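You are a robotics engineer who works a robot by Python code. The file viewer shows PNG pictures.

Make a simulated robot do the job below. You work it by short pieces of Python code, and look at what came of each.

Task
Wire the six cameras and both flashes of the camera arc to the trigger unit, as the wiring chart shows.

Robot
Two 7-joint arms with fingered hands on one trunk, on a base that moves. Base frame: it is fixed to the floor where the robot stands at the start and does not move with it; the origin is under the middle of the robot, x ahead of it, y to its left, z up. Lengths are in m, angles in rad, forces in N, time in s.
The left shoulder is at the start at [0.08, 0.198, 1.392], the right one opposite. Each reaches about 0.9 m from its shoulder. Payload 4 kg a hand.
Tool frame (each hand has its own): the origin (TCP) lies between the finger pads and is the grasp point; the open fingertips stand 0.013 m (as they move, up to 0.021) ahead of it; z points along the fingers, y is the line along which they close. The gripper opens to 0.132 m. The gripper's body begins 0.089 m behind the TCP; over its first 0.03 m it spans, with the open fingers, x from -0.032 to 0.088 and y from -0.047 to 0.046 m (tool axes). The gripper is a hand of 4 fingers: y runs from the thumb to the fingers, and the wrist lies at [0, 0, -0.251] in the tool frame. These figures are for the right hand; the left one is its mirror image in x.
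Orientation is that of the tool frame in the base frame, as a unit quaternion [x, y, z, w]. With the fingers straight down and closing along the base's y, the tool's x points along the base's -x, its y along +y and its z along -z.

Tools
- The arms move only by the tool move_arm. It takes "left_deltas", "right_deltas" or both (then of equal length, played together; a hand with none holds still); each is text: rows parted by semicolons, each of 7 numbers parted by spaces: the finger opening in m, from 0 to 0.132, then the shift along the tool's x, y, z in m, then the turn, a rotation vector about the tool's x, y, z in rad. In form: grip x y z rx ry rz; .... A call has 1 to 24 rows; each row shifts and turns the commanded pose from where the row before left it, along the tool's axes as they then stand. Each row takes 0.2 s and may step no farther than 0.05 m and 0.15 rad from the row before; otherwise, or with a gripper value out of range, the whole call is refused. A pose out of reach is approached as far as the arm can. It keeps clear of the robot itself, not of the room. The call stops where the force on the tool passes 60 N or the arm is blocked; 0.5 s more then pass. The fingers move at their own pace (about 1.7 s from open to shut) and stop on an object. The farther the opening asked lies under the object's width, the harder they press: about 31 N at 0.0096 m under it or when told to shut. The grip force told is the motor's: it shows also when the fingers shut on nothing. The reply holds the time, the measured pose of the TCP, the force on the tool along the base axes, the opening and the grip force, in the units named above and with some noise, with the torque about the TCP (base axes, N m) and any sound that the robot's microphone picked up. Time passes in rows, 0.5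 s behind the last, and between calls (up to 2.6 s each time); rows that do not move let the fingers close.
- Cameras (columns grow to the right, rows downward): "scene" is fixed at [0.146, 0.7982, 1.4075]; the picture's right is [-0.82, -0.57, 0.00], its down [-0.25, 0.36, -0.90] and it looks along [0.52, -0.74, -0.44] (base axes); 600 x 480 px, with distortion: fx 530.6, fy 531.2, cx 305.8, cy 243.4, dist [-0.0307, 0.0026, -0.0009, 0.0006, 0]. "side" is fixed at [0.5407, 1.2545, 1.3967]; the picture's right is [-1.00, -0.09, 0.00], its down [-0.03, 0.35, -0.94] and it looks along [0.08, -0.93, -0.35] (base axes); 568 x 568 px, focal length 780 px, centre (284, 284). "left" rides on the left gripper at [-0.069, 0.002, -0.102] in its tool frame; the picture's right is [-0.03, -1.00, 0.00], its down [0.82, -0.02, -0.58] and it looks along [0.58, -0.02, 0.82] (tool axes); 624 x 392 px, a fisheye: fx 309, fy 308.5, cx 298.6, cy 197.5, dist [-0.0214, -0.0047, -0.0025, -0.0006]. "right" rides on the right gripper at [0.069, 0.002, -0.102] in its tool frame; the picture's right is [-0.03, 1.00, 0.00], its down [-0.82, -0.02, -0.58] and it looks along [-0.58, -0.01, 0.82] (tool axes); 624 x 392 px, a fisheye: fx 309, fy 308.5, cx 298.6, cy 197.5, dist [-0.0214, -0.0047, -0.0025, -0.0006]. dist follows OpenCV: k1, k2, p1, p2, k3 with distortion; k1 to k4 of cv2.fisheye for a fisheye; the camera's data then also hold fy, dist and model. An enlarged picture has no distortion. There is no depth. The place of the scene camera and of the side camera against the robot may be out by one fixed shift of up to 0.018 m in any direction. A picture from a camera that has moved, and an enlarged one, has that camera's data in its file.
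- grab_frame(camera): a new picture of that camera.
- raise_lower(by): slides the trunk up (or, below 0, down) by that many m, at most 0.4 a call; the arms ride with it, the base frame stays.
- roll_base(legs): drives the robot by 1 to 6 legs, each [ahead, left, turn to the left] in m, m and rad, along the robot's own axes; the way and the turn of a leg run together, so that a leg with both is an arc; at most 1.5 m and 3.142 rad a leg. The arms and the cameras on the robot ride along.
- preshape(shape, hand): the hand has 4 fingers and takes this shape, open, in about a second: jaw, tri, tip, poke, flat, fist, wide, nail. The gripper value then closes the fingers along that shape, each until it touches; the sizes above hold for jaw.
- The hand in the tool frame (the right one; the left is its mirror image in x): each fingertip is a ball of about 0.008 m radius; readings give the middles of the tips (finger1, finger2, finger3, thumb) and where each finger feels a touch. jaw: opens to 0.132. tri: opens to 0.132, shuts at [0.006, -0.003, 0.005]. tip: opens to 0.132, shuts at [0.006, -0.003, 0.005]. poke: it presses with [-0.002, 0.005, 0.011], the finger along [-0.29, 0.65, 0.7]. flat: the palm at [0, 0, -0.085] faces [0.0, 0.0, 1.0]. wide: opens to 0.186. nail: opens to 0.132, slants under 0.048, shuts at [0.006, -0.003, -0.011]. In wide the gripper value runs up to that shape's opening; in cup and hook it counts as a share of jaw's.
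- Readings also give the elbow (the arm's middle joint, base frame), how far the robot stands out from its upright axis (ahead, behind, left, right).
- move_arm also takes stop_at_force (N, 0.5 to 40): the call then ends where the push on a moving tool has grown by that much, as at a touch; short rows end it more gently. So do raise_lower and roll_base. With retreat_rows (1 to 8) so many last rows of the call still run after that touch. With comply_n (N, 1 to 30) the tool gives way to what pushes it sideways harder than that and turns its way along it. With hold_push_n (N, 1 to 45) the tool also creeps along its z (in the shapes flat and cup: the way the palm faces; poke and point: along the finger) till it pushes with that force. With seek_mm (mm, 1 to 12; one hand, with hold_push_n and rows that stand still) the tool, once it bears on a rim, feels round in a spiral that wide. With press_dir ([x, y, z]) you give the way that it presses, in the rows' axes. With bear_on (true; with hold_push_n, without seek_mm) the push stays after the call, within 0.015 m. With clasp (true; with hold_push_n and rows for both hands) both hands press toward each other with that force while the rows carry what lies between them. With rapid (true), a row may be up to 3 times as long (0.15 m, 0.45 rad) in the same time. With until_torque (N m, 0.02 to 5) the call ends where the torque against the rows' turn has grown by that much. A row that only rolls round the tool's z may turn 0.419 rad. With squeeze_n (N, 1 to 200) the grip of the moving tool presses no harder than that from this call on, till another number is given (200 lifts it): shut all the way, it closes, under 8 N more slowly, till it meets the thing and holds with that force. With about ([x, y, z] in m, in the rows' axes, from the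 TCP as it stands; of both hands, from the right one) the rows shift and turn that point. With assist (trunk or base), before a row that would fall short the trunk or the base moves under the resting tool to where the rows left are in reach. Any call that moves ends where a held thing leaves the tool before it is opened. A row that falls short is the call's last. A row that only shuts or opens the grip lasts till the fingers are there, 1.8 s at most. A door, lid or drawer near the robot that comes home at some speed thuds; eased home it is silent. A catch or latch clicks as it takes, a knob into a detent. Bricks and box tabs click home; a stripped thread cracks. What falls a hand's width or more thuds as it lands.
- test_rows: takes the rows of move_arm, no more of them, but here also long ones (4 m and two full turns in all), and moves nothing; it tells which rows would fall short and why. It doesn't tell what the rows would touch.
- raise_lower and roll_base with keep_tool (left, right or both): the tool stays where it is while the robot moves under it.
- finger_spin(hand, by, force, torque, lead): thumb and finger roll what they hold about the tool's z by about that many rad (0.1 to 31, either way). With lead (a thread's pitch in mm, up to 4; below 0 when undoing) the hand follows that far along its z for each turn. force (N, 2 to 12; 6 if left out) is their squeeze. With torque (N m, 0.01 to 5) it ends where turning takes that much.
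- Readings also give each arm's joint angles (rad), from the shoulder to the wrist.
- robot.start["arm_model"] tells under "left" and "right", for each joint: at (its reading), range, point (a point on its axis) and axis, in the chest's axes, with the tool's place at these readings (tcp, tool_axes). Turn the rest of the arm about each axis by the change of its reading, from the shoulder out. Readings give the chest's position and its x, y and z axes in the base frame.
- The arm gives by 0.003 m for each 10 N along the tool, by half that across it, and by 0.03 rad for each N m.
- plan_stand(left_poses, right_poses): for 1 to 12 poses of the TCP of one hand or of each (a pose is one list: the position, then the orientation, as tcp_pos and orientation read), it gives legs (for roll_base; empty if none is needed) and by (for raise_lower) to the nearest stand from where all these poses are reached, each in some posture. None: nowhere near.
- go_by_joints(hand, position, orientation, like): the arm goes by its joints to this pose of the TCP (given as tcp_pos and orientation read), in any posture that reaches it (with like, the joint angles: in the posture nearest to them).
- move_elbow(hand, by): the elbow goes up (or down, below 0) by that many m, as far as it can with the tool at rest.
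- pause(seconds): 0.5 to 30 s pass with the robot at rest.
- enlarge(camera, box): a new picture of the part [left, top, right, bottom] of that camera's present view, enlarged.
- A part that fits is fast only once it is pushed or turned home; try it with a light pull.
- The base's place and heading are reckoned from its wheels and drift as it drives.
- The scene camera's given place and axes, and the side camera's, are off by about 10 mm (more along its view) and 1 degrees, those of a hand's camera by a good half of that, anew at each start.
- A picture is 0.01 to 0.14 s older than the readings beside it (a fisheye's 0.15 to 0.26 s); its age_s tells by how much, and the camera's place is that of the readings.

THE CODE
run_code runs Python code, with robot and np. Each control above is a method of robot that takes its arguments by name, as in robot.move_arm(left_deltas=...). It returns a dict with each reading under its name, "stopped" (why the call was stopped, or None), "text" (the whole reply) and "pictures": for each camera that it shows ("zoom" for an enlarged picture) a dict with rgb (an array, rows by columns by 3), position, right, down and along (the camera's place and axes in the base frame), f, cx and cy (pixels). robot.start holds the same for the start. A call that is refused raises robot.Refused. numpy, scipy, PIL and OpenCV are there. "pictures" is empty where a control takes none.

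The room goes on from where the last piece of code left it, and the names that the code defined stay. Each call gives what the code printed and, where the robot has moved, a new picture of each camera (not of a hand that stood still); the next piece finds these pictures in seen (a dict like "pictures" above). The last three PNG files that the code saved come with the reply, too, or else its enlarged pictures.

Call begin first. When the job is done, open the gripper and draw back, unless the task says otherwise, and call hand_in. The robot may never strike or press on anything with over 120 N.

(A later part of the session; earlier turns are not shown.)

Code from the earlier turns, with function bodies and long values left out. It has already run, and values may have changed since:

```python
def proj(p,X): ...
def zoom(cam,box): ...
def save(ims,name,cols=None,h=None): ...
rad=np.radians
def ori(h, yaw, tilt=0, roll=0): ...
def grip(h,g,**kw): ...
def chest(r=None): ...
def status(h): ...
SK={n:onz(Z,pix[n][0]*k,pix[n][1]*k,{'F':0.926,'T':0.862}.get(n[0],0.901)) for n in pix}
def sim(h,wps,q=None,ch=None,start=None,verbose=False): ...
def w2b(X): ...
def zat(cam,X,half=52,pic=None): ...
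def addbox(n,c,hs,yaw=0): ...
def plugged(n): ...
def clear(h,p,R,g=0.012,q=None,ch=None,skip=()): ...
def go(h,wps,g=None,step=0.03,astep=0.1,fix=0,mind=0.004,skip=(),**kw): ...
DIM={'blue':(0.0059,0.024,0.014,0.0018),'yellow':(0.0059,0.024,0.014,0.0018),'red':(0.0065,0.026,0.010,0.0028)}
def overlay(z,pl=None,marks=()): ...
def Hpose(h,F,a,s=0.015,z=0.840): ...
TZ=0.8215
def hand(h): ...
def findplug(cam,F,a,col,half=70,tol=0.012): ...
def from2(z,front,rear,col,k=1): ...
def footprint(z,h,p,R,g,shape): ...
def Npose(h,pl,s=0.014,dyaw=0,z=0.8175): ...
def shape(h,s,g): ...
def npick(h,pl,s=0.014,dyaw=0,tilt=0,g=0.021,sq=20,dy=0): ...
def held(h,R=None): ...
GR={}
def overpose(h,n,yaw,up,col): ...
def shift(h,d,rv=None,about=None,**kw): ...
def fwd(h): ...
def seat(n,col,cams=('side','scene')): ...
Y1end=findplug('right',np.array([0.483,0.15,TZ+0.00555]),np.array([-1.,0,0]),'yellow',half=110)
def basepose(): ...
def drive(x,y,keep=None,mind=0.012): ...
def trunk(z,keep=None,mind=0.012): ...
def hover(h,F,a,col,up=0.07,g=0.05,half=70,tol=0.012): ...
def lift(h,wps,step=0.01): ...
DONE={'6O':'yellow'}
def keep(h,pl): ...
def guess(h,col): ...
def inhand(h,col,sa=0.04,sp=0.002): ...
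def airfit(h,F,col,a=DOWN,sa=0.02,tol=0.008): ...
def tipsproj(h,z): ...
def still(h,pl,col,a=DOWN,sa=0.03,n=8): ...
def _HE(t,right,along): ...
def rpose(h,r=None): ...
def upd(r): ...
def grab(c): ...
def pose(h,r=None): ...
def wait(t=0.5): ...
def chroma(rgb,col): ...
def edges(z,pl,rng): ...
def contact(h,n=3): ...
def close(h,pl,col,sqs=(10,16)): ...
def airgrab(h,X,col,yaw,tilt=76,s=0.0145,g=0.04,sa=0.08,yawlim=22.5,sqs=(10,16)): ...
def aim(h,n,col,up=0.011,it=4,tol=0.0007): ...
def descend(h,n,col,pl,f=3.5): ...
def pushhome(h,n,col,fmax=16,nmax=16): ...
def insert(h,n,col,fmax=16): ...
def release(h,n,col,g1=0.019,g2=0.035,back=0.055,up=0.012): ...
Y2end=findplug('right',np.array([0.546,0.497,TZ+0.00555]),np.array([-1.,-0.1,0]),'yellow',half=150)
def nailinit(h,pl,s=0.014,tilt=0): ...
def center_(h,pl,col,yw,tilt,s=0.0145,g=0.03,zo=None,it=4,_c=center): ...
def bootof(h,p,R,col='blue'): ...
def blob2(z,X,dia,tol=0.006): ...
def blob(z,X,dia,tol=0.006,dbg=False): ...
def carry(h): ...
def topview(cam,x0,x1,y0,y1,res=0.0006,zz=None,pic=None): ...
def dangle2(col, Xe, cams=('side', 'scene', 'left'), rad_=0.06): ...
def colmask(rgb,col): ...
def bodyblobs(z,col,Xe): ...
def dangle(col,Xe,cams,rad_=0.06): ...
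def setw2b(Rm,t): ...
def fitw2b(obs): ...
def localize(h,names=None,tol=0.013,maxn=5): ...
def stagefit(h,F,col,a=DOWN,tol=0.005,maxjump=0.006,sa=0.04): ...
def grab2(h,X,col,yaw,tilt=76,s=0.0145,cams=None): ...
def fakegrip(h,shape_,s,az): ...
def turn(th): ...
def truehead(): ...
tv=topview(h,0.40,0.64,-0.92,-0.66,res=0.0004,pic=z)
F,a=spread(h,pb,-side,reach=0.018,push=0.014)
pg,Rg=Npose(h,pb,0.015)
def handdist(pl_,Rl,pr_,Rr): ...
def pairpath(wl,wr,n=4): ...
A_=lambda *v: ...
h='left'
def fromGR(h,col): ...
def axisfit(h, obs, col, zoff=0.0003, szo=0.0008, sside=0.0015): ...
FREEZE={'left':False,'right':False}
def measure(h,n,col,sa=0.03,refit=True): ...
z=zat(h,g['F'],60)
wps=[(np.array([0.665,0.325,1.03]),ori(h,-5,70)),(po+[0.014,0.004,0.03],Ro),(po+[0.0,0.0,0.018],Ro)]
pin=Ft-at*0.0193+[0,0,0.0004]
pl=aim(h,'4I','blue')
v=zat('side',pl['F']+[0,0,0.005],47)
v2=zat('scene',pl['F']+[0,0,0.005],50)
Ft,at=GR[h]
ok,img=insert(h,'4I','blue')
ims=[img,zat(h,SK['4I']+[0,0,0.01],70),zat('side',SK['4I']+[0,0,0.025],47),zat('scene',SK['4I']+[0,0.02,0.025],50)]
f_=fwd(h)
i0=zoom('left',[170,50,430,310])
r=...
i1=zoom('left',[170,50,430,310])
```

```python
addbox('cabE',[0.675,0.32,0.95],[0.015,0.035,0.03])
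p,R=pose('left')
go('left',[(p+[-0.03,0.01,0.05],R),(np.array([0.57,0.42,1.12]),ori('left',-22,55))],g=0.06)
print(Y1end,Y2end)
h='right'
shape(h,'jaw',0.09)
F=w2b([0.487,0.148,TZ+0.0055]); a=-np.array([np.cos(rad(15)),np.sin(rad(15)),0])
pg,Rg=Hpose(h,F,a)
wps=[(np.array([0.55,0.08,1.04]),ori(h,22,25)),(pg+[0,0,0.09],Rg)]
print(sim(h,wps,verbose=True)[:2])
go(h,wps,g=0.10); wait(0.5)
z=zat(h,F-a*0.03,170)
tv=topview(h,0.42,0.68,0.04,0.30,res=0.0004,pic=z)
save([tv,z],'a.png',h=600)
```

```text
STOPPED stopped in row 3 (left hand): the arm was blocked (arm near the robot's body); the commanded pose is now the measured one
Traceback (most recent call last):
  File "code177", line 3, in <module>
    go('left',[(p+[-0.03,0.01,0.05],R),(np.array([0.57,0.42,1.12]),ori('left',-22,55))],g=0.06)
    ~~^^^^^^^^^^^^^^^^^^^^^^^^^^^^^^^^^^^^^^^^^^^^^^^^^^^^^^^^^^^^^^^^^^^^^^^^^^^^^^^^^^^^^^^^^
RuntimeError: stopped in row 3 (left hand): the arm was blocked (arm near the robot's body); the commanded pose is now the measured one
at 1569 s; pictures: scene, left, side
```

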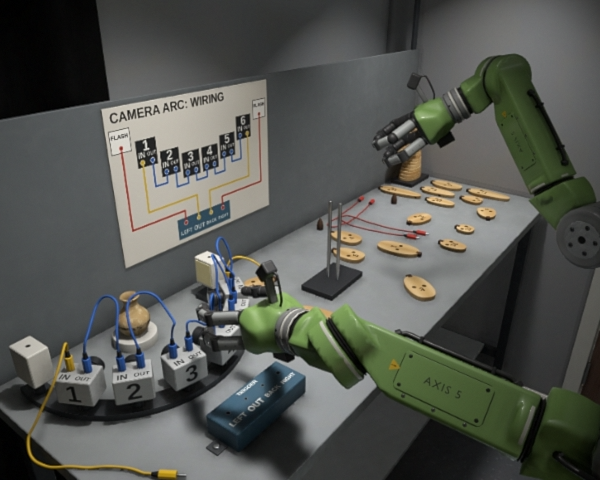

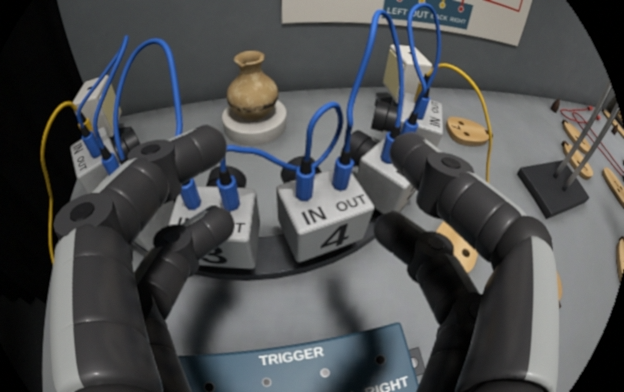

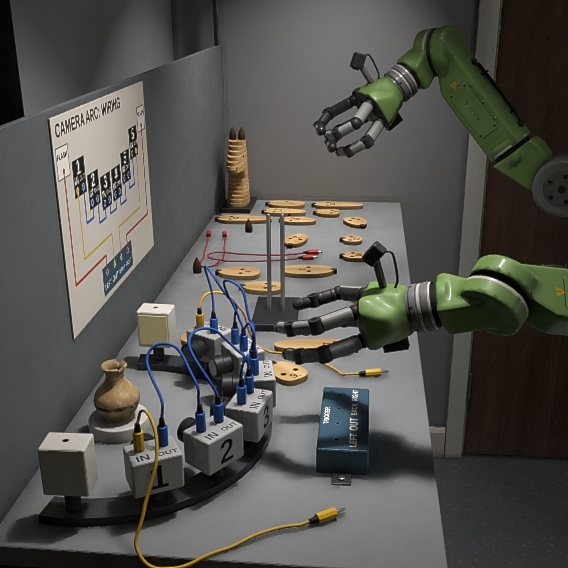

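```python
status('left')
drive(-0.05,0.16,keep='left')
p,R=pose('left')
go('left',[(p+[-0.01,0.01,0.05],R),(np.array([0.54,0.42,1.12]),ori('left',-22,55))],g=0.06)
h='right'
shape(h,'jaw',0.09)
F=w2b([0.487,0.148,TZ+0.0055]); a=-np.array([np.cos(rad(15)),np.sin(rad(15)),0])
pg,Rg=Hpose(h,F,a)
wps=[(np.array([0.52,0.08,1.04]),ori(h,22,25)),(pg+[0,0,0.09],Rg)]
print(sim(h,wps,verbose=True)[:2])
go(h,wps,g=0.10); wait(0.5)
z=zat(h,F-a*0.03,170)
tv=topview(h,0.42,0.68,0.04,0.30,res=0.0004,pic=z)
save([tv,z],'a.png',h=600)
```

```text
left p [0.6026, 0.3439, 0.9737] q [0.087, -0.771, 1.018, 1.445, 0.796, -0.59, 1.045] F [-0.5, 0.4, 0.5] w 0.0599 0.1 elbow [0.0575, 0.356, 1.0457] chest [0.0281, 0.1594, 1.3197]
base [-0.0485, 0.1608, 0.027] None
   0.0 [-0.16 -0.25  1.32  1.16  0.89 -2.25  2.22]
   0.0 [-0.38  0.29  1.06  0.41  0.77 -2.19  2.49]
(np.float64(0.0), np.float64(0.16))
at 1580 s; pictures: scene, right, left, side, a.png
```

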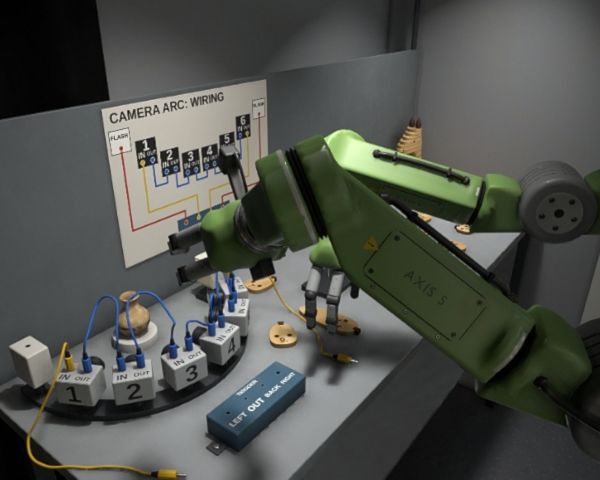

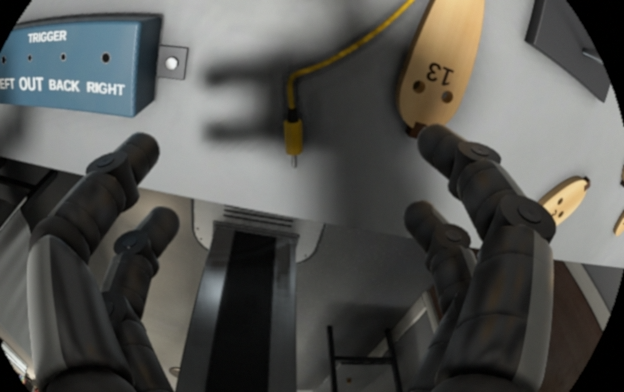

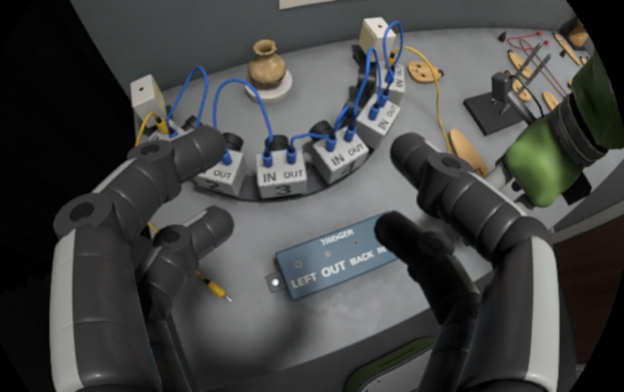

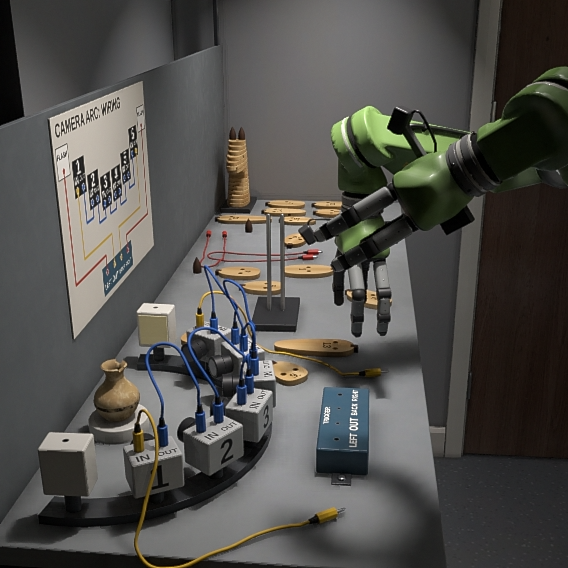

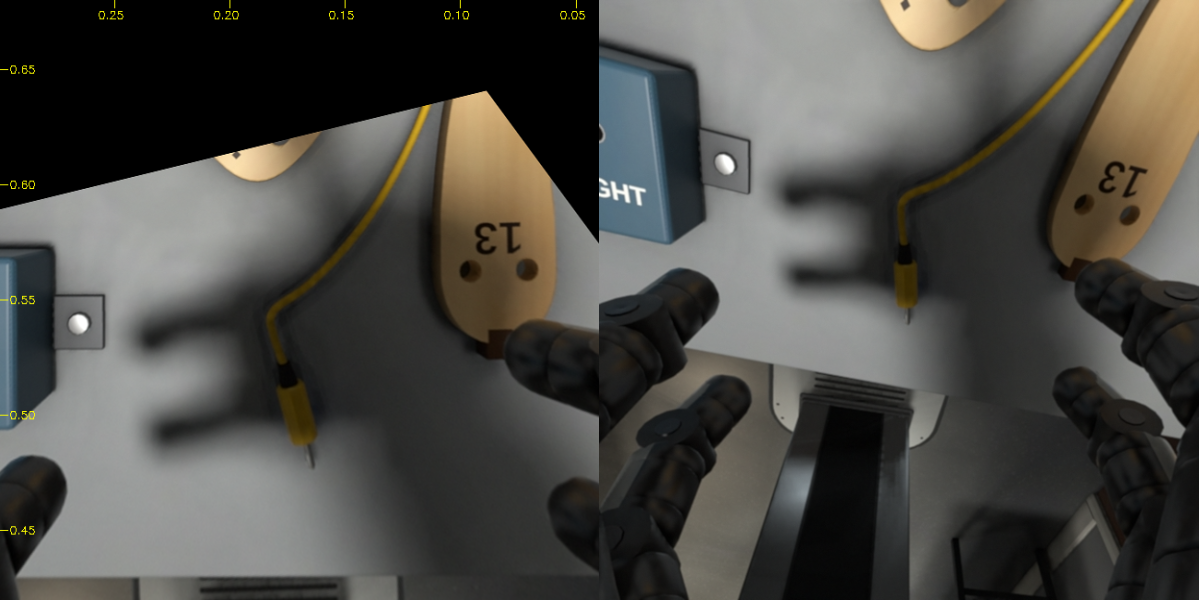

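```python
k=z['rgb'].shape[0]/600
F1,a1=from2(z,(907-599,307),(905-599,265),'yellow',k)
py=findplug(h,F1,a1,'yellow',tol=0.006)
py=hover(h,py['F'],py['a'],'yellow',up=0.06,g=0.09,half=110,tol=0.006)
pg,Rg=Npose(h,py,0.015)
i0=footprint(py['z'],h,pg,Rg,0.021,'nail')
py=findplug(h,py['F'],py['a'],'yellow',tol=0.005)
save([i0,overlay(py['z'],py)],'a.png',h=550)
```

```text
plug [0.4909 0.1678 0.8271] 16.6 cost 45.0 [340]
off target right [0.0044 0.0043]
plug [0.4937 0.1687 0.8271] 15.4 cost 26.9 [249]
plug [0.4936 0.1686 0.8271] 15.6 cost 60.1 [408]
at 1582 s; pictures: scene, right, side, a.png
```

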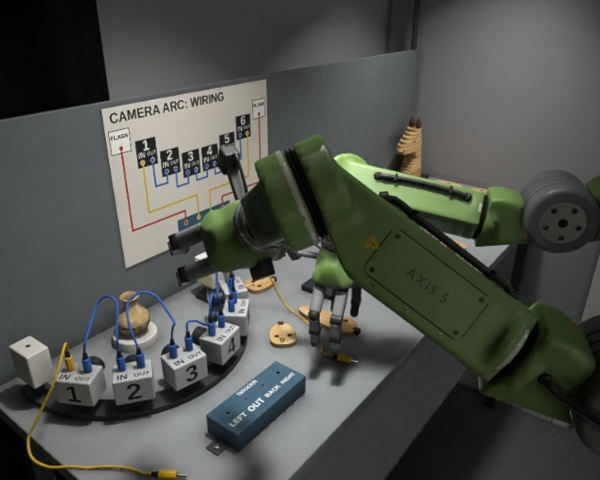

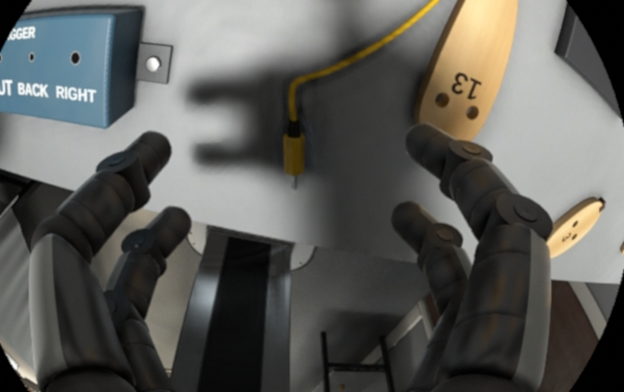

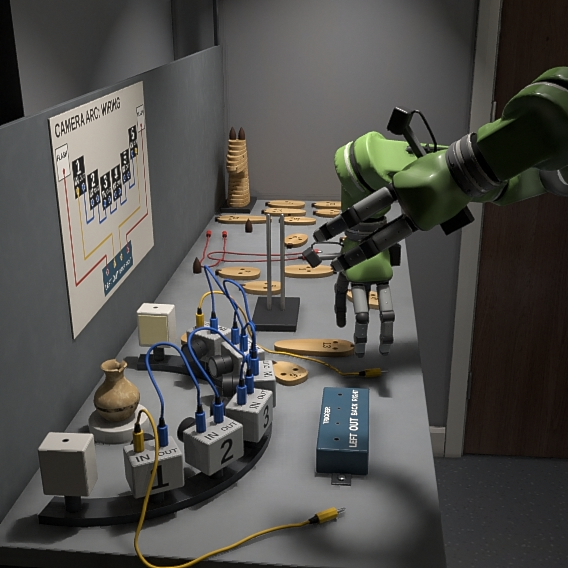

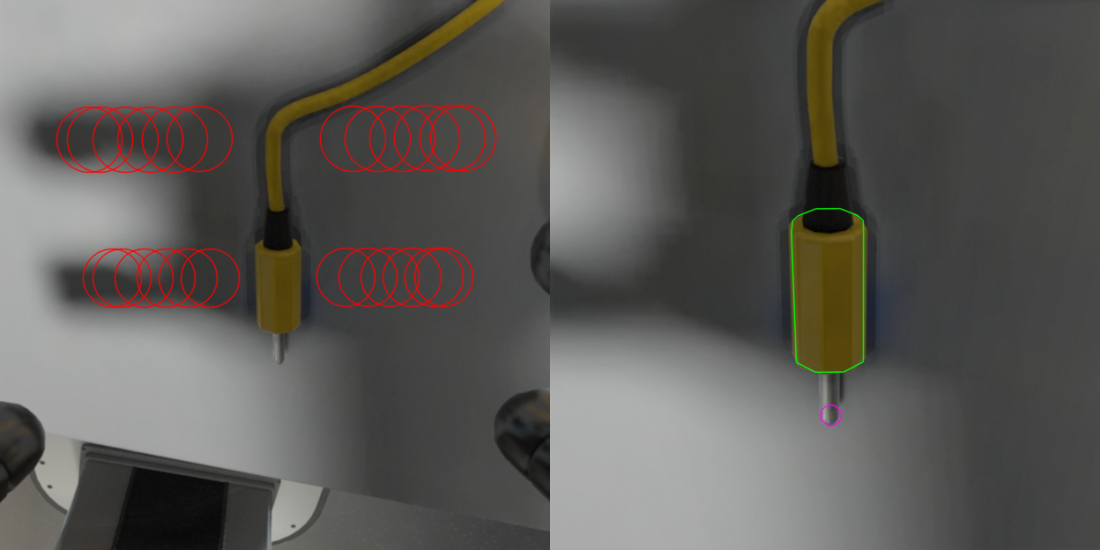

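```python
npick(h,py,s=0.014)
print(held(h))
img=nailinit(h,py,0.014)
cp,cR=chest(); b=basepose()
for bx,by,cz in ((-0.05,0.16,1.32),(-0.05,0.28,1.30),(-0.05,0.36,1.28),(-0.08,0.32,1.26)):
  for yaw in (15,25,35):
    ps,Rs=overpose(h,'TB',yaw,-0.0138,'yellow')[:2]; ch=(np.array([bx+0.003,by,cz]),cR)
    w=sim(h,[(A_(0.53,0.26,0.98),ori(h,30,45)),(ps+[0,0,0.06],Rs),(ps,Rs)],ch=ch); q=w[2][-1]
    print(bx,by,cz,yaw,clear(h,ps,Rs,0.003,q=q,ch=ch),round(float(w[0]),3),q.round(2),(ps+Rs@[0,0,-0.25]).round(3))
save([img],'a.png',h=450)
```

```text
at [0.5238 0.1763 0.8253] want [0.5244 0.1772 0.8175]
down [0.5242 0.1784 0.8176] [-0.3, 0.5, 3.7] [[0.0183, 0.016, -0.0029], [-0.019, 0.0177, -0.0034], [-0.0184, -0.0165, -0.0025], [0.0183, -0.0183, -0.0027]]
right w 0.0026 f 5.1 tips [[-0.0181, 0.0125, -0.0114], [-0.018, -0.0104, -0.0112]] touch [[0.0174, 0.0061, -0.0033], [-0.0183, 0.0066, -0.0102], [-0.0189, -0.0049, -0.0095], None] F [-0.03, -0.44, 3.49]
right w 0.0023 f 4.9 tips [[-0.0181, 0.0125, -0.0114], [-0.018, -0.0104, -0.0112]] touch [None, [-0.0173, 0.0054, -0.0094], [-0.0192, -0.0057, -0.0097], None] F [0.4, 0.8, 0.0]
right w 0.0008 f 19.8 tips [[-0.0175, 0.0105, -0.0121], [-0.0182, -0.0116, -0.0117]] touch [None, [-0.0175, 0.0066, -0.0111], [-0.0175, -0.0054, -0.0115], None] F [0.28, -0.01, -0.38]
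True
right F [0.4894 0.1679 0.8526] tilt 94.2 a [-0.962 -0.264  0.074] roll 38 cost 20.1 [116] | s 16.7 off [-0.1 -0.4  1. ] at [-0.997 -0.001 -0.072]
   good 98
-0.05 0.16 1.32 15 (0.0054, 'trig', 23) 0.085 [-0.76  0.33 -0.37  1.68 -1.16 -0.56  2.97] [0.315 0.276 0.875]
-0.05 0.16 1.32 25 (0.0049, 'trig', 24) 0.071 [-0.68  0.07  0.11  1.42 -1.27 -0.29  2.97] [0.329 0.236 0.875]
-0.05 0.16 1.32 35 (0.0059, 'trig', 23) 0.0 [-0.61  0.26 -0.07  1.08 -0.03  0.43  1.38] [0.351 0.2   0.875]
-0.05 0.28 1.3 15 (0.0054, 'trig', 23) 0.06 [-0.54  0.15 -0.38  1.86 -1.25 -0.34  2.97] [0.315 0.276 0.875]
-0.05 0.28 1.3 25 (0.0049, 'trig', 24) 0.0 [-0.45  0.01 -0.02  1.41  0.08  0.29  1.35] [0.329 0.236 0.875]
-0.05 0.28 1.3 35 (0.0059, 'trig', 23) 0.0 [-0.32  0.05 -0.08  1.42  2.42 -0.42 -0.65] [0.351 0.2   0.875]
-0.05 0.36 1.28 15 (0.0054, 'trig', 23) 0.042 [-0.34  0.04 -0.33  1.92 -1.35 -0.11  2.97] [0.315 0.276 0.875]
-0.05 0.36 1.28 25 (0.0049, 'trig', 24) 0.0 [-0.21 -0.05 -0.11  1.63  2.35 -0.3  -0.63] [0.329 0.236 0.875]
-0.05 0.36 1.28 35 (0.0059, 'trig', 23) 0.0 [-0.08 -0.09  0.07  1.48  2.07 -0.62 -0.19] [0.351 0.2   0.875]
-0.08 0.32 1.26 15 (0.0054, 'trig', 23) 0.034 [-0.42  0.14 -0.29  1.81 -1.31 -0.21  2.97] [0.315 0.276 0.875]
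-0.08 0.32 1.26 25 (0.0049, 'trig', 24) 0.0 [-0.3   0.08 -0.14  1.6   2.42 -0.18 -0.76] [0.329 0.236 0.875]
-0.08 0.32 1.26 35 (0.0059, 'trig', 23) 0.0 [-0.18  0.01  0.05  1.46  1.99 -0.48 -0.17] [0.351 0.2   0.875]
at 1596 s; pictures: scene, right, side, a.png
```

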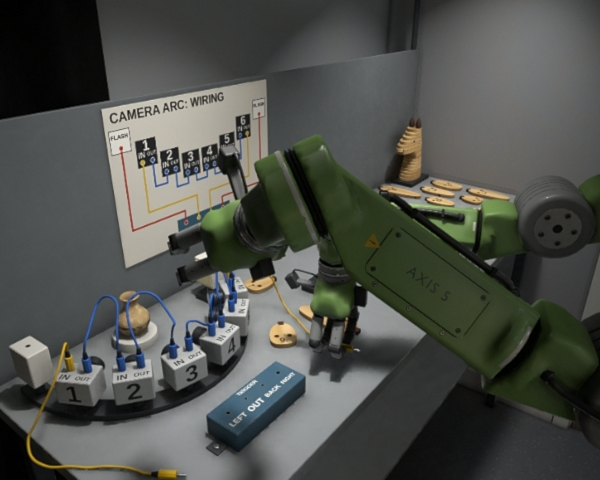

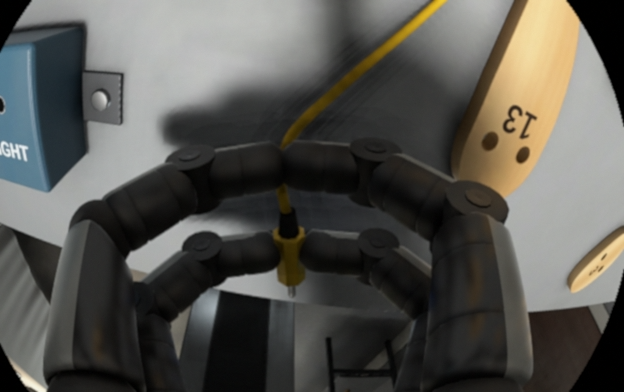

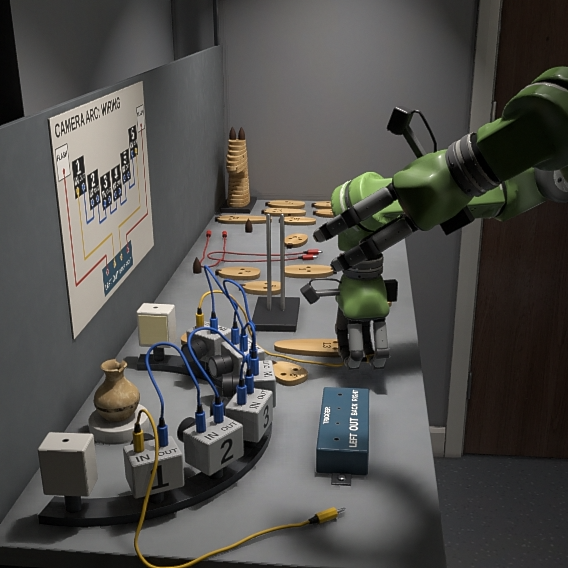

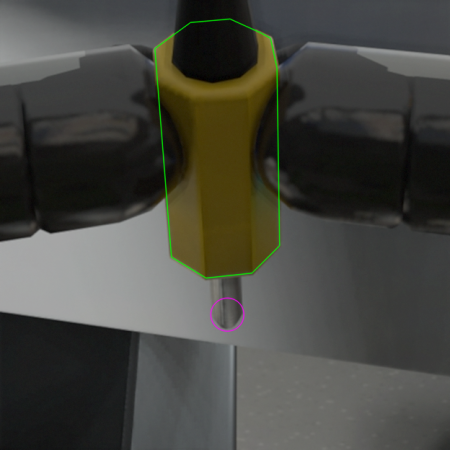

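```python
p,R=pose(h)
lift(h,[(p+[0.005,0.005,0.06],ori(h,20,10)),(A_(0.545,0.235,0.975),ori(h,32,42))],step=0.012)
drive(-0.07,0.35,keep='right'); trunk(1.285,keep='right'); hand(h)
po,Ro=overpose(h,'TB',36,0.013,'yellow')[:2]
wps=[(A_(0.545,0.29,0.97),ori(h,36,70)),(po+[-0.006,-0.004,0.035],Ro)]
print(sim(h,wps+[(po,Ro)],verbose=True)[:2])
lift(h,wps,step=0.012)
wait(0.5); print(localize(h,tol=0.009)); pl=inhand(h,'yellow'); keep(h,pl)
z=zat(h,SK['TB']+[0,0,0.02],110)
save([overlay(z,pl,[SK[n] for n in ('TL','TO','TB','TR')]),zat('side',SK['TB']+[0.05,-0.05,0.03],120)],'a.png',h=650)
```

```text
right w 0.0007 f 20.0 tips [[-0.0175, 0.0105, -0.0121], [-0.0183, -0.0104, -0.0121]] touch [None, [-0.0181, 0.0062, -0.0112], [-0.0183, -0.0059, -0.0108], None] F [0.5, -0.4, -0.5]
base [-0.0601, 0.3413, 0.034] None
chest [-0.0617, 0.3437, 1.2875] None
right w 0.0007 f 19.9 tips [[-0.0175, 0.0105, -0.0121], [-0.0183, -0.0104, -0.0121]] touch [None, [-0.0174, 0.0059, -0.0101], [-0.0175, -0.0049, -0.0117], None] F [0.3, 0.5, 0.1]
   0.0 [ 0.02 -0.38  0.75  1.53  1.05 -1.08  1.1 ]
   0.0 [-0.1  -0.16  0.23  1.55  1.77 -0.58  0.12]
   0.0 [-0.11 -0.08  0.12  1.47  1.97 -0.59 -0.1 ]
(np.float64(0.0), np.float64(0.28))
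right w 0.0006 f 19.7 tips [[-0.0175, 0.0105, -0.0121], [-0.0183, -0.0104, -0.0121]] touch [None, [-0.0181, 0.0064, -0.0092], [-0.018, -0.0048, -0.0091], None] F [1.2, -0.3, 0.0]
localize ['TO', 'TB', 'TR'] shift mm [ 1.4 -3.5  0. ] rot 0.37 res 0.7 total rot 1.82
True
right F [0.544  0.3365 0.9194] tilt 2.7 a [ 0.044  0.017 -0.999] roll 40 cost 45.5 [91] | s 17.6 off [-0.1 -0.4  4. ] at [-1.     0.002 -0.025]
   good 59
at 1611 s; pictures: scene, right, left, side, a.png
```

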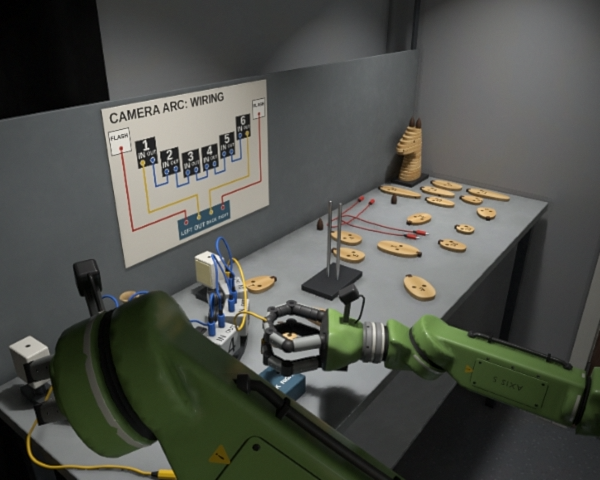

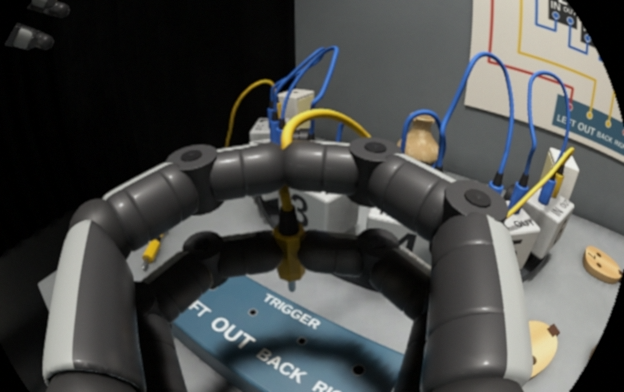

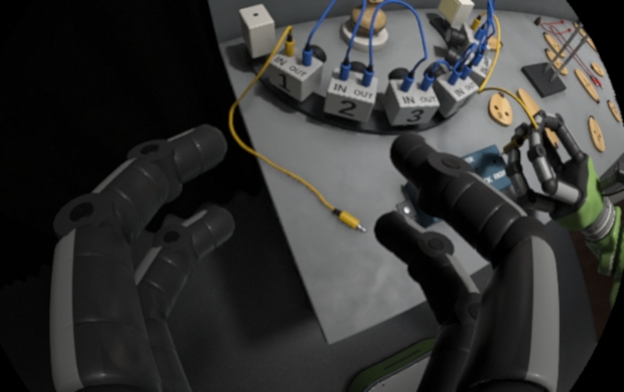

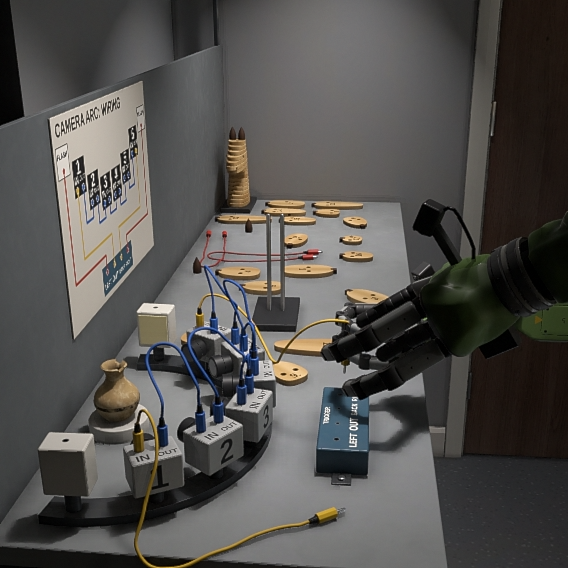

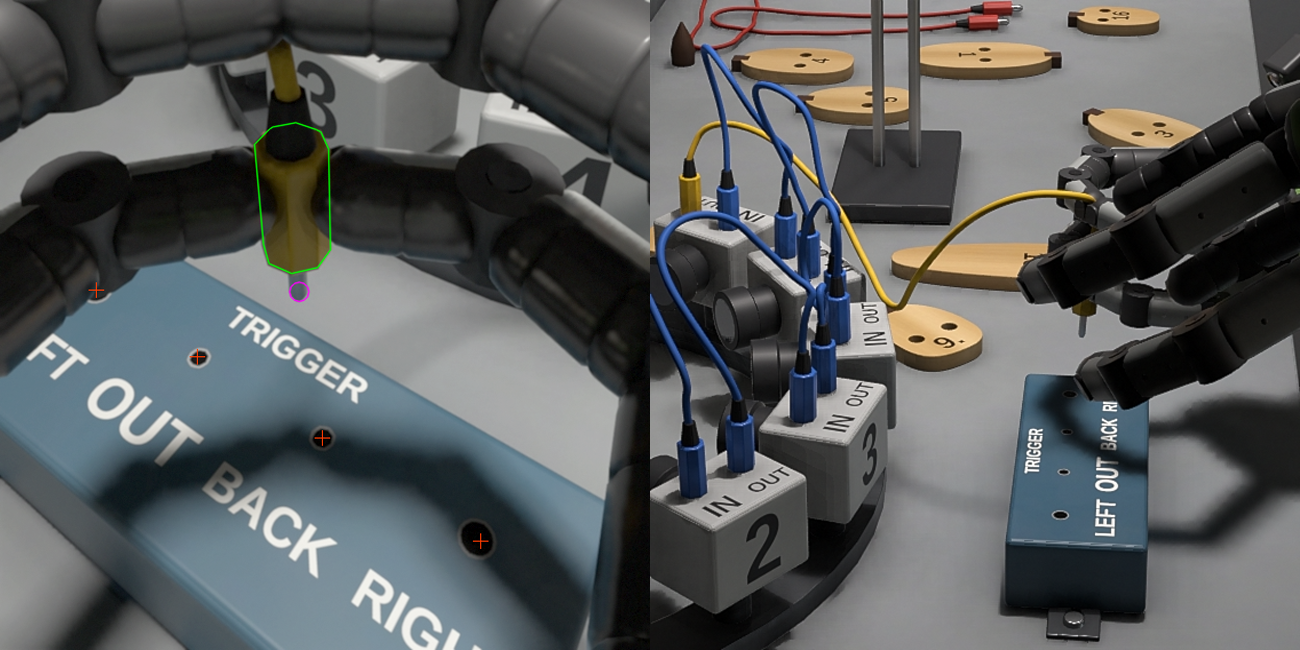

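```python
p,R=pose('left'); go('left',[(p+[0.0,0.0,0.12],ori('left',-22,60))])
po,Ro=overpose(h,'TB',36,0.013,'yellow')[:2]
lift(h,[(po+[0,0,0.003],Ro)],step=0.008)
pl=aim(h,'TB','yellow'); hand(h)
v=zat('side',pl['F']+[0,0,0.005],47); v2=zat('scene',pl['F']+[0,0,0.005],50)
save([overlay(pl['z'],pl),overlay(v,pl,[SK['TB']]),overlay(v2,pl,[SK['TB']])],'a.png',h=600)
```

```text
right w 0.0007 f 19.6 tips [[-0.0175, 0.0105, -0.0121], [-0.0183, -0.0104, -0.0121]] touch [None, [-0.0173, 0.0065, -0.0083], [-0.0175, -0.0051, -0.009], None] F [0.2, -0.5, -0.5]
right F [0.5475 0.3337 0.8862] tilt 0.6 a [-0.01   0.002 -1.   ] roll 38 cost 41.5 [86] | s 17.8 off [-0.1 -0.3  4.3] at [-0.999 -0.001 -0.032]
  reg [0.5 1.1 0.8] tip-socket mm [-1.  -0.1 15.6] tilt 0.6
  reg [0.5 0.8 0.6] tip-socket mm [ 0.2  0.6 11.6] tilt 0.6
right w 0.0007 f 19.8 tips [[-0.0175, 0.0105, -0.0121], [-0.0183, -0.0104, -0.0121]] touch [None, [-0.0178, 0.0059, -0.0092], [-0.0179, -0.0044, -0.0092], None] F [-0.24, 0.12, 0.3]
at 1616 s; pictures: scene, right, left, side, a.png
```

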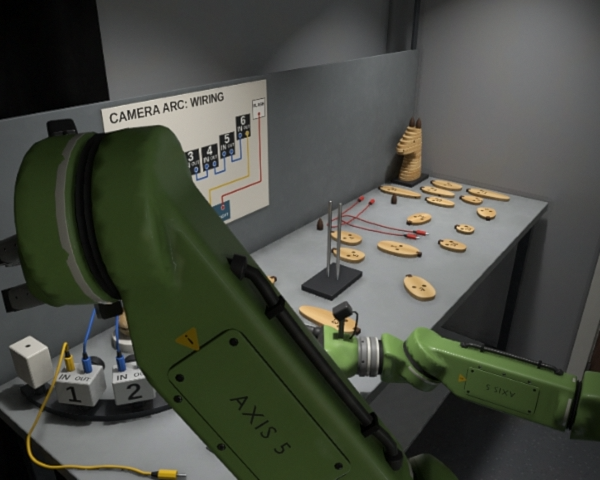

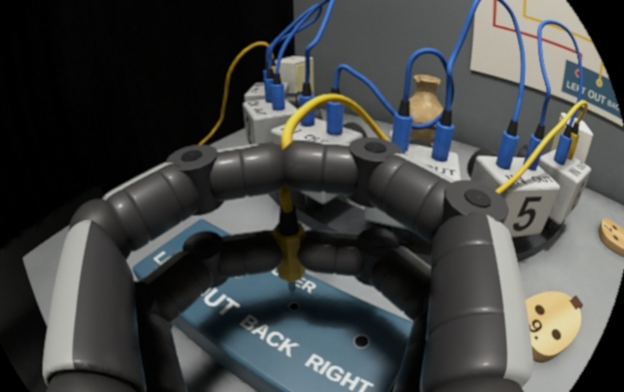

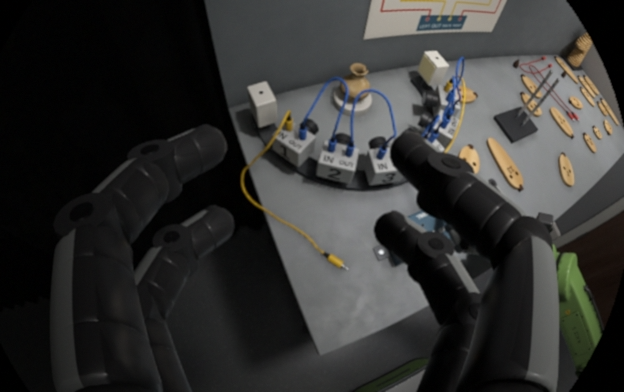

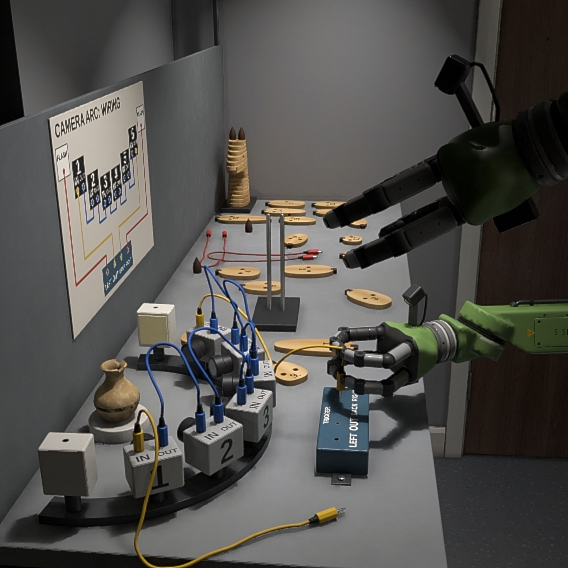

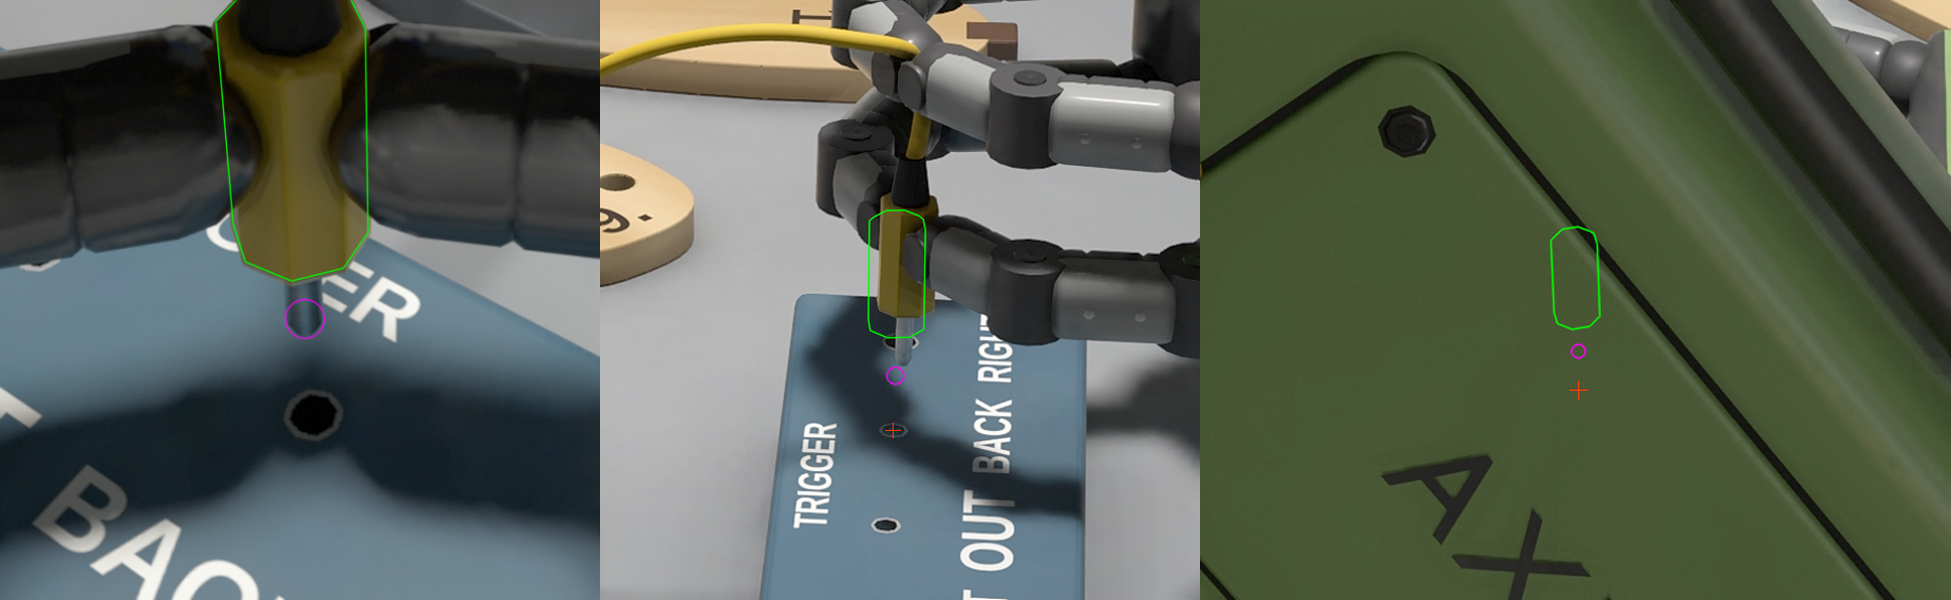

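```python
def sidefix(h,pl,v,pts,col,sside=0.0005):
    # keep the hand-camera projection of the fit, take depth and lean from picked side-view points
    zh=pl['z']; L=DIM[col][1]; T=DIM[col][2]; p,R=pose(h); Ft,at=GR[h]
    hp=[(t,*proj(zh,p+R@(Ft+at*t)),sg) for t,sg in ((T,2),(0,3),(-L,5))]
    GR[h]=axisfit(h,[(zh,1,hp,False),(v,v['rgb'].shape[0]/600,pts,True)],col,zoff=0.001,szo=0.003,sside=sside); FREEZE[h]=True
sidefix(h,pl,v,[(0.0138,304,358,2),(0,306,313,2),(-0.024,309,204,3)],'yellow')
pl=aim(h,'TB','yellow'); hand(h)
v=zat('side',pl['F']+[0,0,0.005],47)
save([overlay(pl['z'],pl),overlay(v,pl,[SK['TB']])],'a.png',h=600)
```

```text
s 14.9 off [-0.  -0.3  1.2] at [-1.     0.003 -0.012] side shift [ 0.1 -0.1  0.1] res [ 0.4  0.2 -0.  -0.  -0.4 -0.7 -0.   3.9  0.  -3.2  0.3 -0.5  0.1 -0.3  0.3 -0.2  0.3]
  reg [1.  0.5 0.8] tip-socket mm [-1.6 -1.3 14. ] tilt 0.8
  reg [0.2 0.2 0.2] tip-socket mm [-0.6  0.3 11.4] tilt 0.8
  reg [0.9 1.3 1.1] tip-socket mm [ 1.1 -0.  11.3] tilt 0.8
  reg [0.6 1.  0.8] tip-socket mm [-0.3  0.1 10.4] tilt 0.8
right w 0.0006 f 20.2 tips [[-0.0175, 0.0105, -0.0121], [-0.0183, -0.0104, -0.0121]] touch [None, [-0.0186, 0.0062, -0.0096], [-0.0177, -0.005, -0.0087], None] F [0.01, 0.32, 0.22]
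at 1619 s; pictures: scene, right, side, a.png
```

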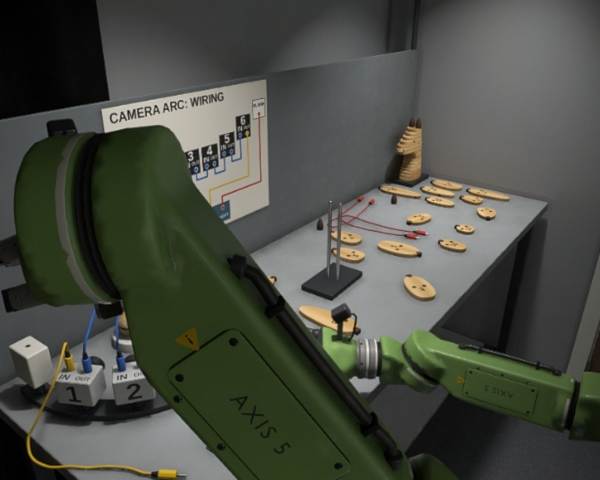

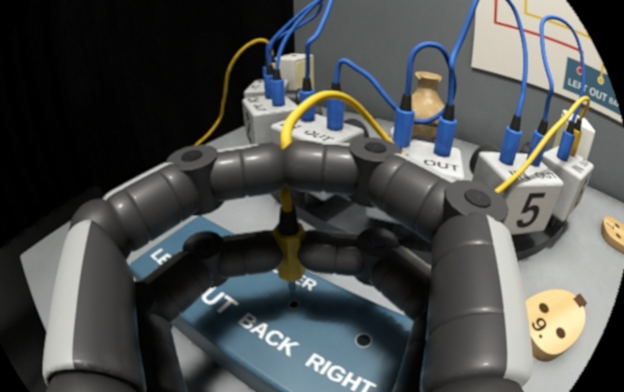

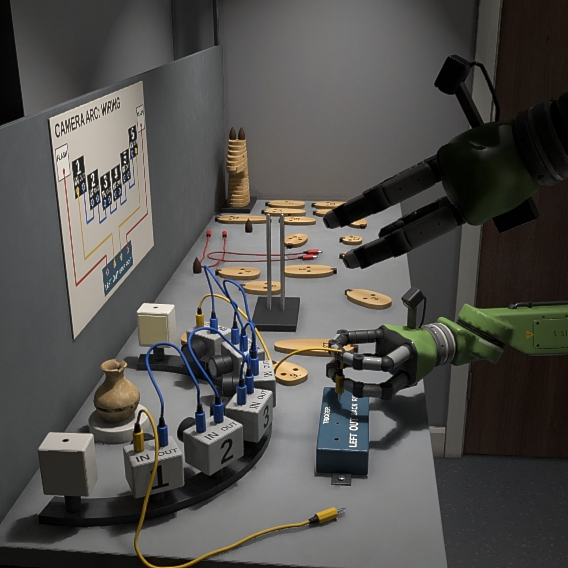

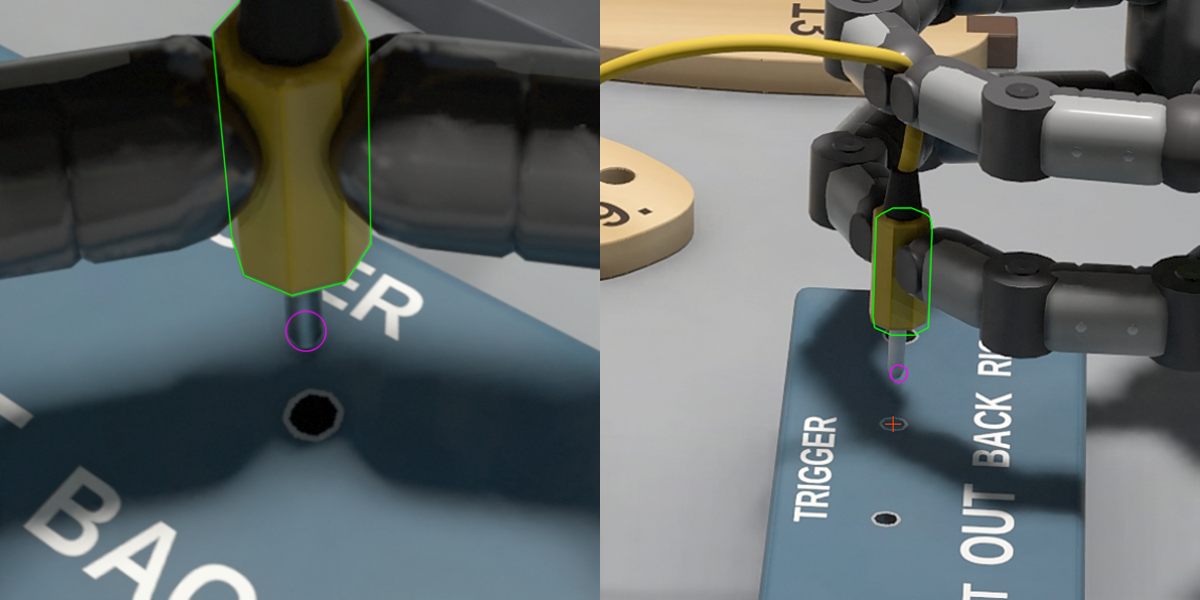

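```python
ok,img=insert(h,'TB','yellow')
print(ok); hand(h)
ims=[img,zat(h,SK['TB']+[0,0,0.01],60)]
if ok:
    p,R=pose(h); print(clear(h,p,R,0.019))
    release(h,'TB','yellow',g1=0.02,g2=0.02,back=0.03,up=0.012); FREEZE[h]=False
    ims+=[zat(h,SK['TB']+[0,0,0.01],60)]+seat('TB','yellow',('side',))
save(ims,'a.png',h=400)
```

```text
reg [0.6 1.1 0.9] tip-socket mm [-0.2 -0.  10.6] tilt 0.8
STOPPED stopped in row 16 (right hand): the force on the tool changed by as much as was asked; the commanded pose now lies on the row's line, as far along as the tool got
  tip [ 1.5  1.  -5.5] F [-0.5, -0.9, 1.1] []
  push [(np.float64(2.2), ''), (np.float64(3.2), ''), (np.float64(4.4), ''), (np.float64(5.2), ''), (np.float64(6.8), ''), (np.float64(8.8), ''), (np.float64(10.2), ''), (np.float64(8.6), 'snap'), (np.float64(8.6), ''), (np.float64(11.5), '')] tip [  0.5   0.9 -15.7] F [-0.75  1.   11.48]
  back [np.float64(6.7), np.float64(0.9), np.float64(-2.9)] tip [ -0.6   0.5 -14.9] []
right w 0.0001 f 20.3 tips [[-0.0183, 0.0101, -0.0115], [-0.0183, -0.0104, -0.0121]] touch [None, [-0.0192, 0.0059, -0.0073], [-0.0185, -0.0048, -0.0079], None] F [1.1, 0.79, -2.89]
True
right w 0.0001 f 20.1 tips [[-0.0183, 0.0101, -0.0115], [-0.0183, -0.0104, -0.0121]] touch [None, [-0.0182, 0.0045, -0.0074], [-0.0187, -0.005, -0.0081], None] F [0.2, 1.1, -3.8]
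(0.004, 'trig', 21)
  released [-0.1, -0.1, -0.1] []
at 1636 s; pictures: scene, right, side, a.png
```

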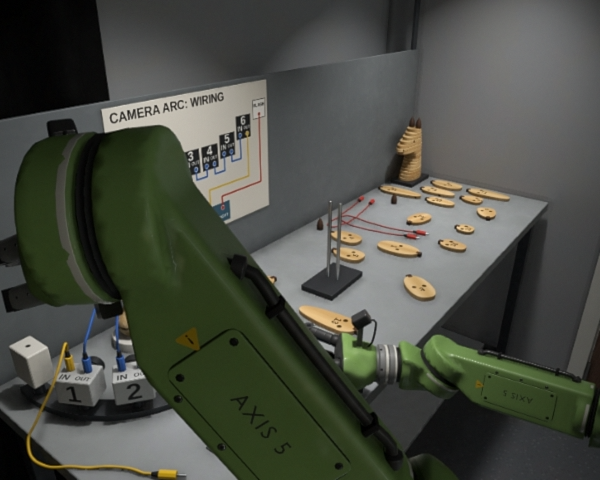

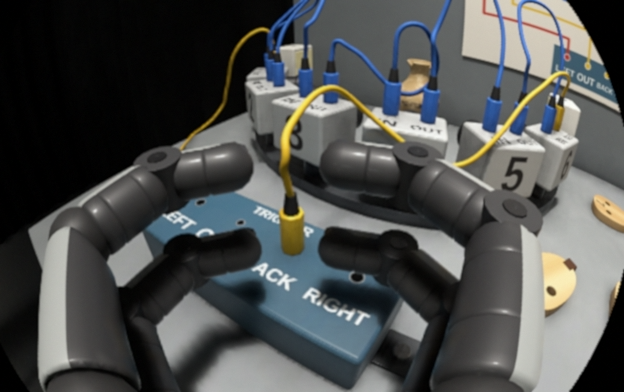

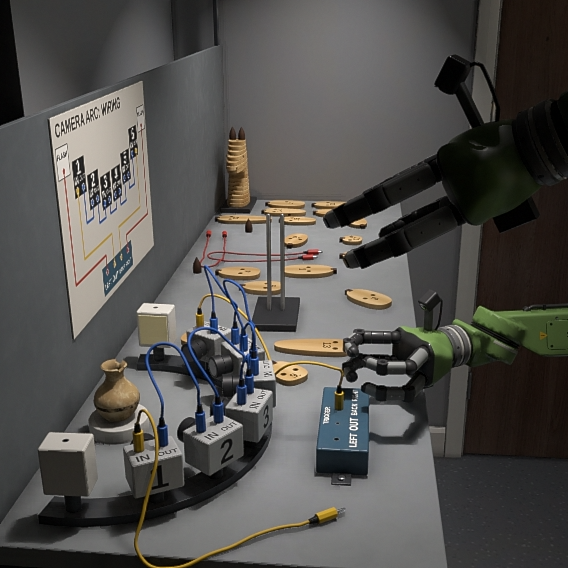

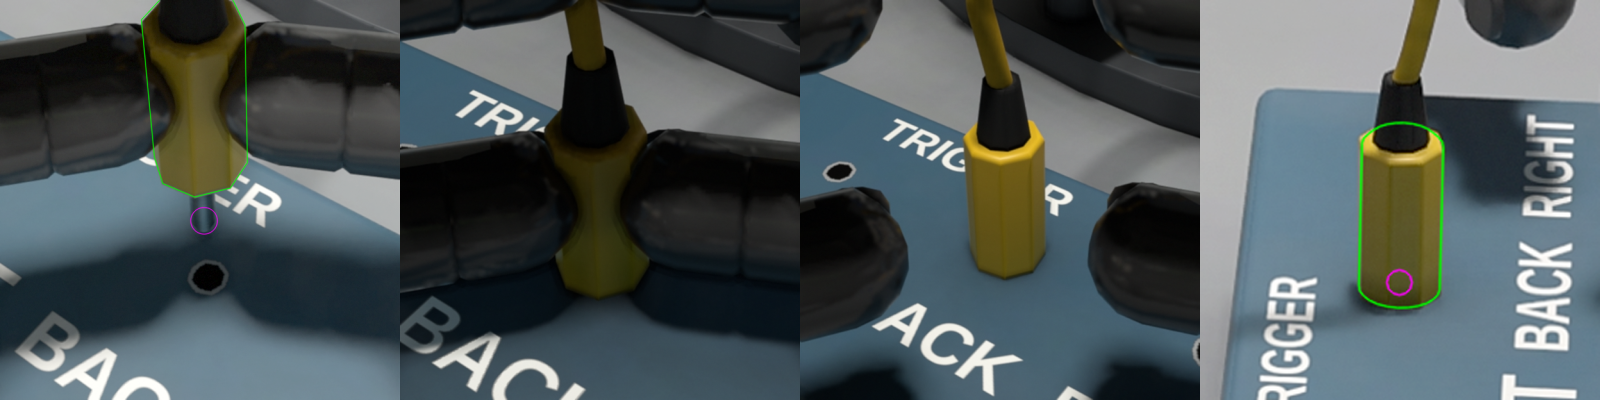

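```python
p,R=pose('right')
go('right',[(p+[0.0,-0.025,0.05],ori('right',34,82)),(A_(0.52,0.14,1.07),ori('right',26,58))],g=0.02)
h='left'
F=w2b([0.546,0.494,TZ+0.0055]); a=-np.array([np.cos(rad(28)),np.sin(rad(28)),0])
pg,Rg=Hpose(h,F,a)
wps=[(A_(0.54,0.56,1.05),ori(h,-5,28)),(pg+[0,0,0.09],Rg)]
print(sim(h,wps,verbose=True)[:2])
go(h,wps,g=0.10); wait(0.5); status(h)
py=findplug(h,F,a,'yellow',half=150,tol=0.015)
pg,Rg=Npose(h,py,0.015)
save([overlay(py['z'],py),footprint(py['z'],h,pg,Rg,0.021,'nail')],'a.png',h=600)
```

```text
0.0 [ 0.03 -0.08  1.37  0.99  0.87 -2.24  2.25]
   0.0 [-0.06  0.54  0.96  0.25  0.76 -2.18  2.85]
(np.float64(0.0), np.float64(0.12))
off target left [0.0046 0.0036]
left p [0.5715, 0.5262, 0.9322] q [-0.058, 0.524, 1.004, 0.244, 0.785, -2.213, 2.873] F [-0.4, 0.2, 0.1] w 0.0983 0.0 elbow [0.2656, 0.537, 1.1609] chest [-0.0612, 0.3429, 1.2781]
plug [0.5479 0.5165 0.827 ] 34.8 cost 7.7 [134]
at 1643 s; pictures: scene, right, left, side, a.png
```

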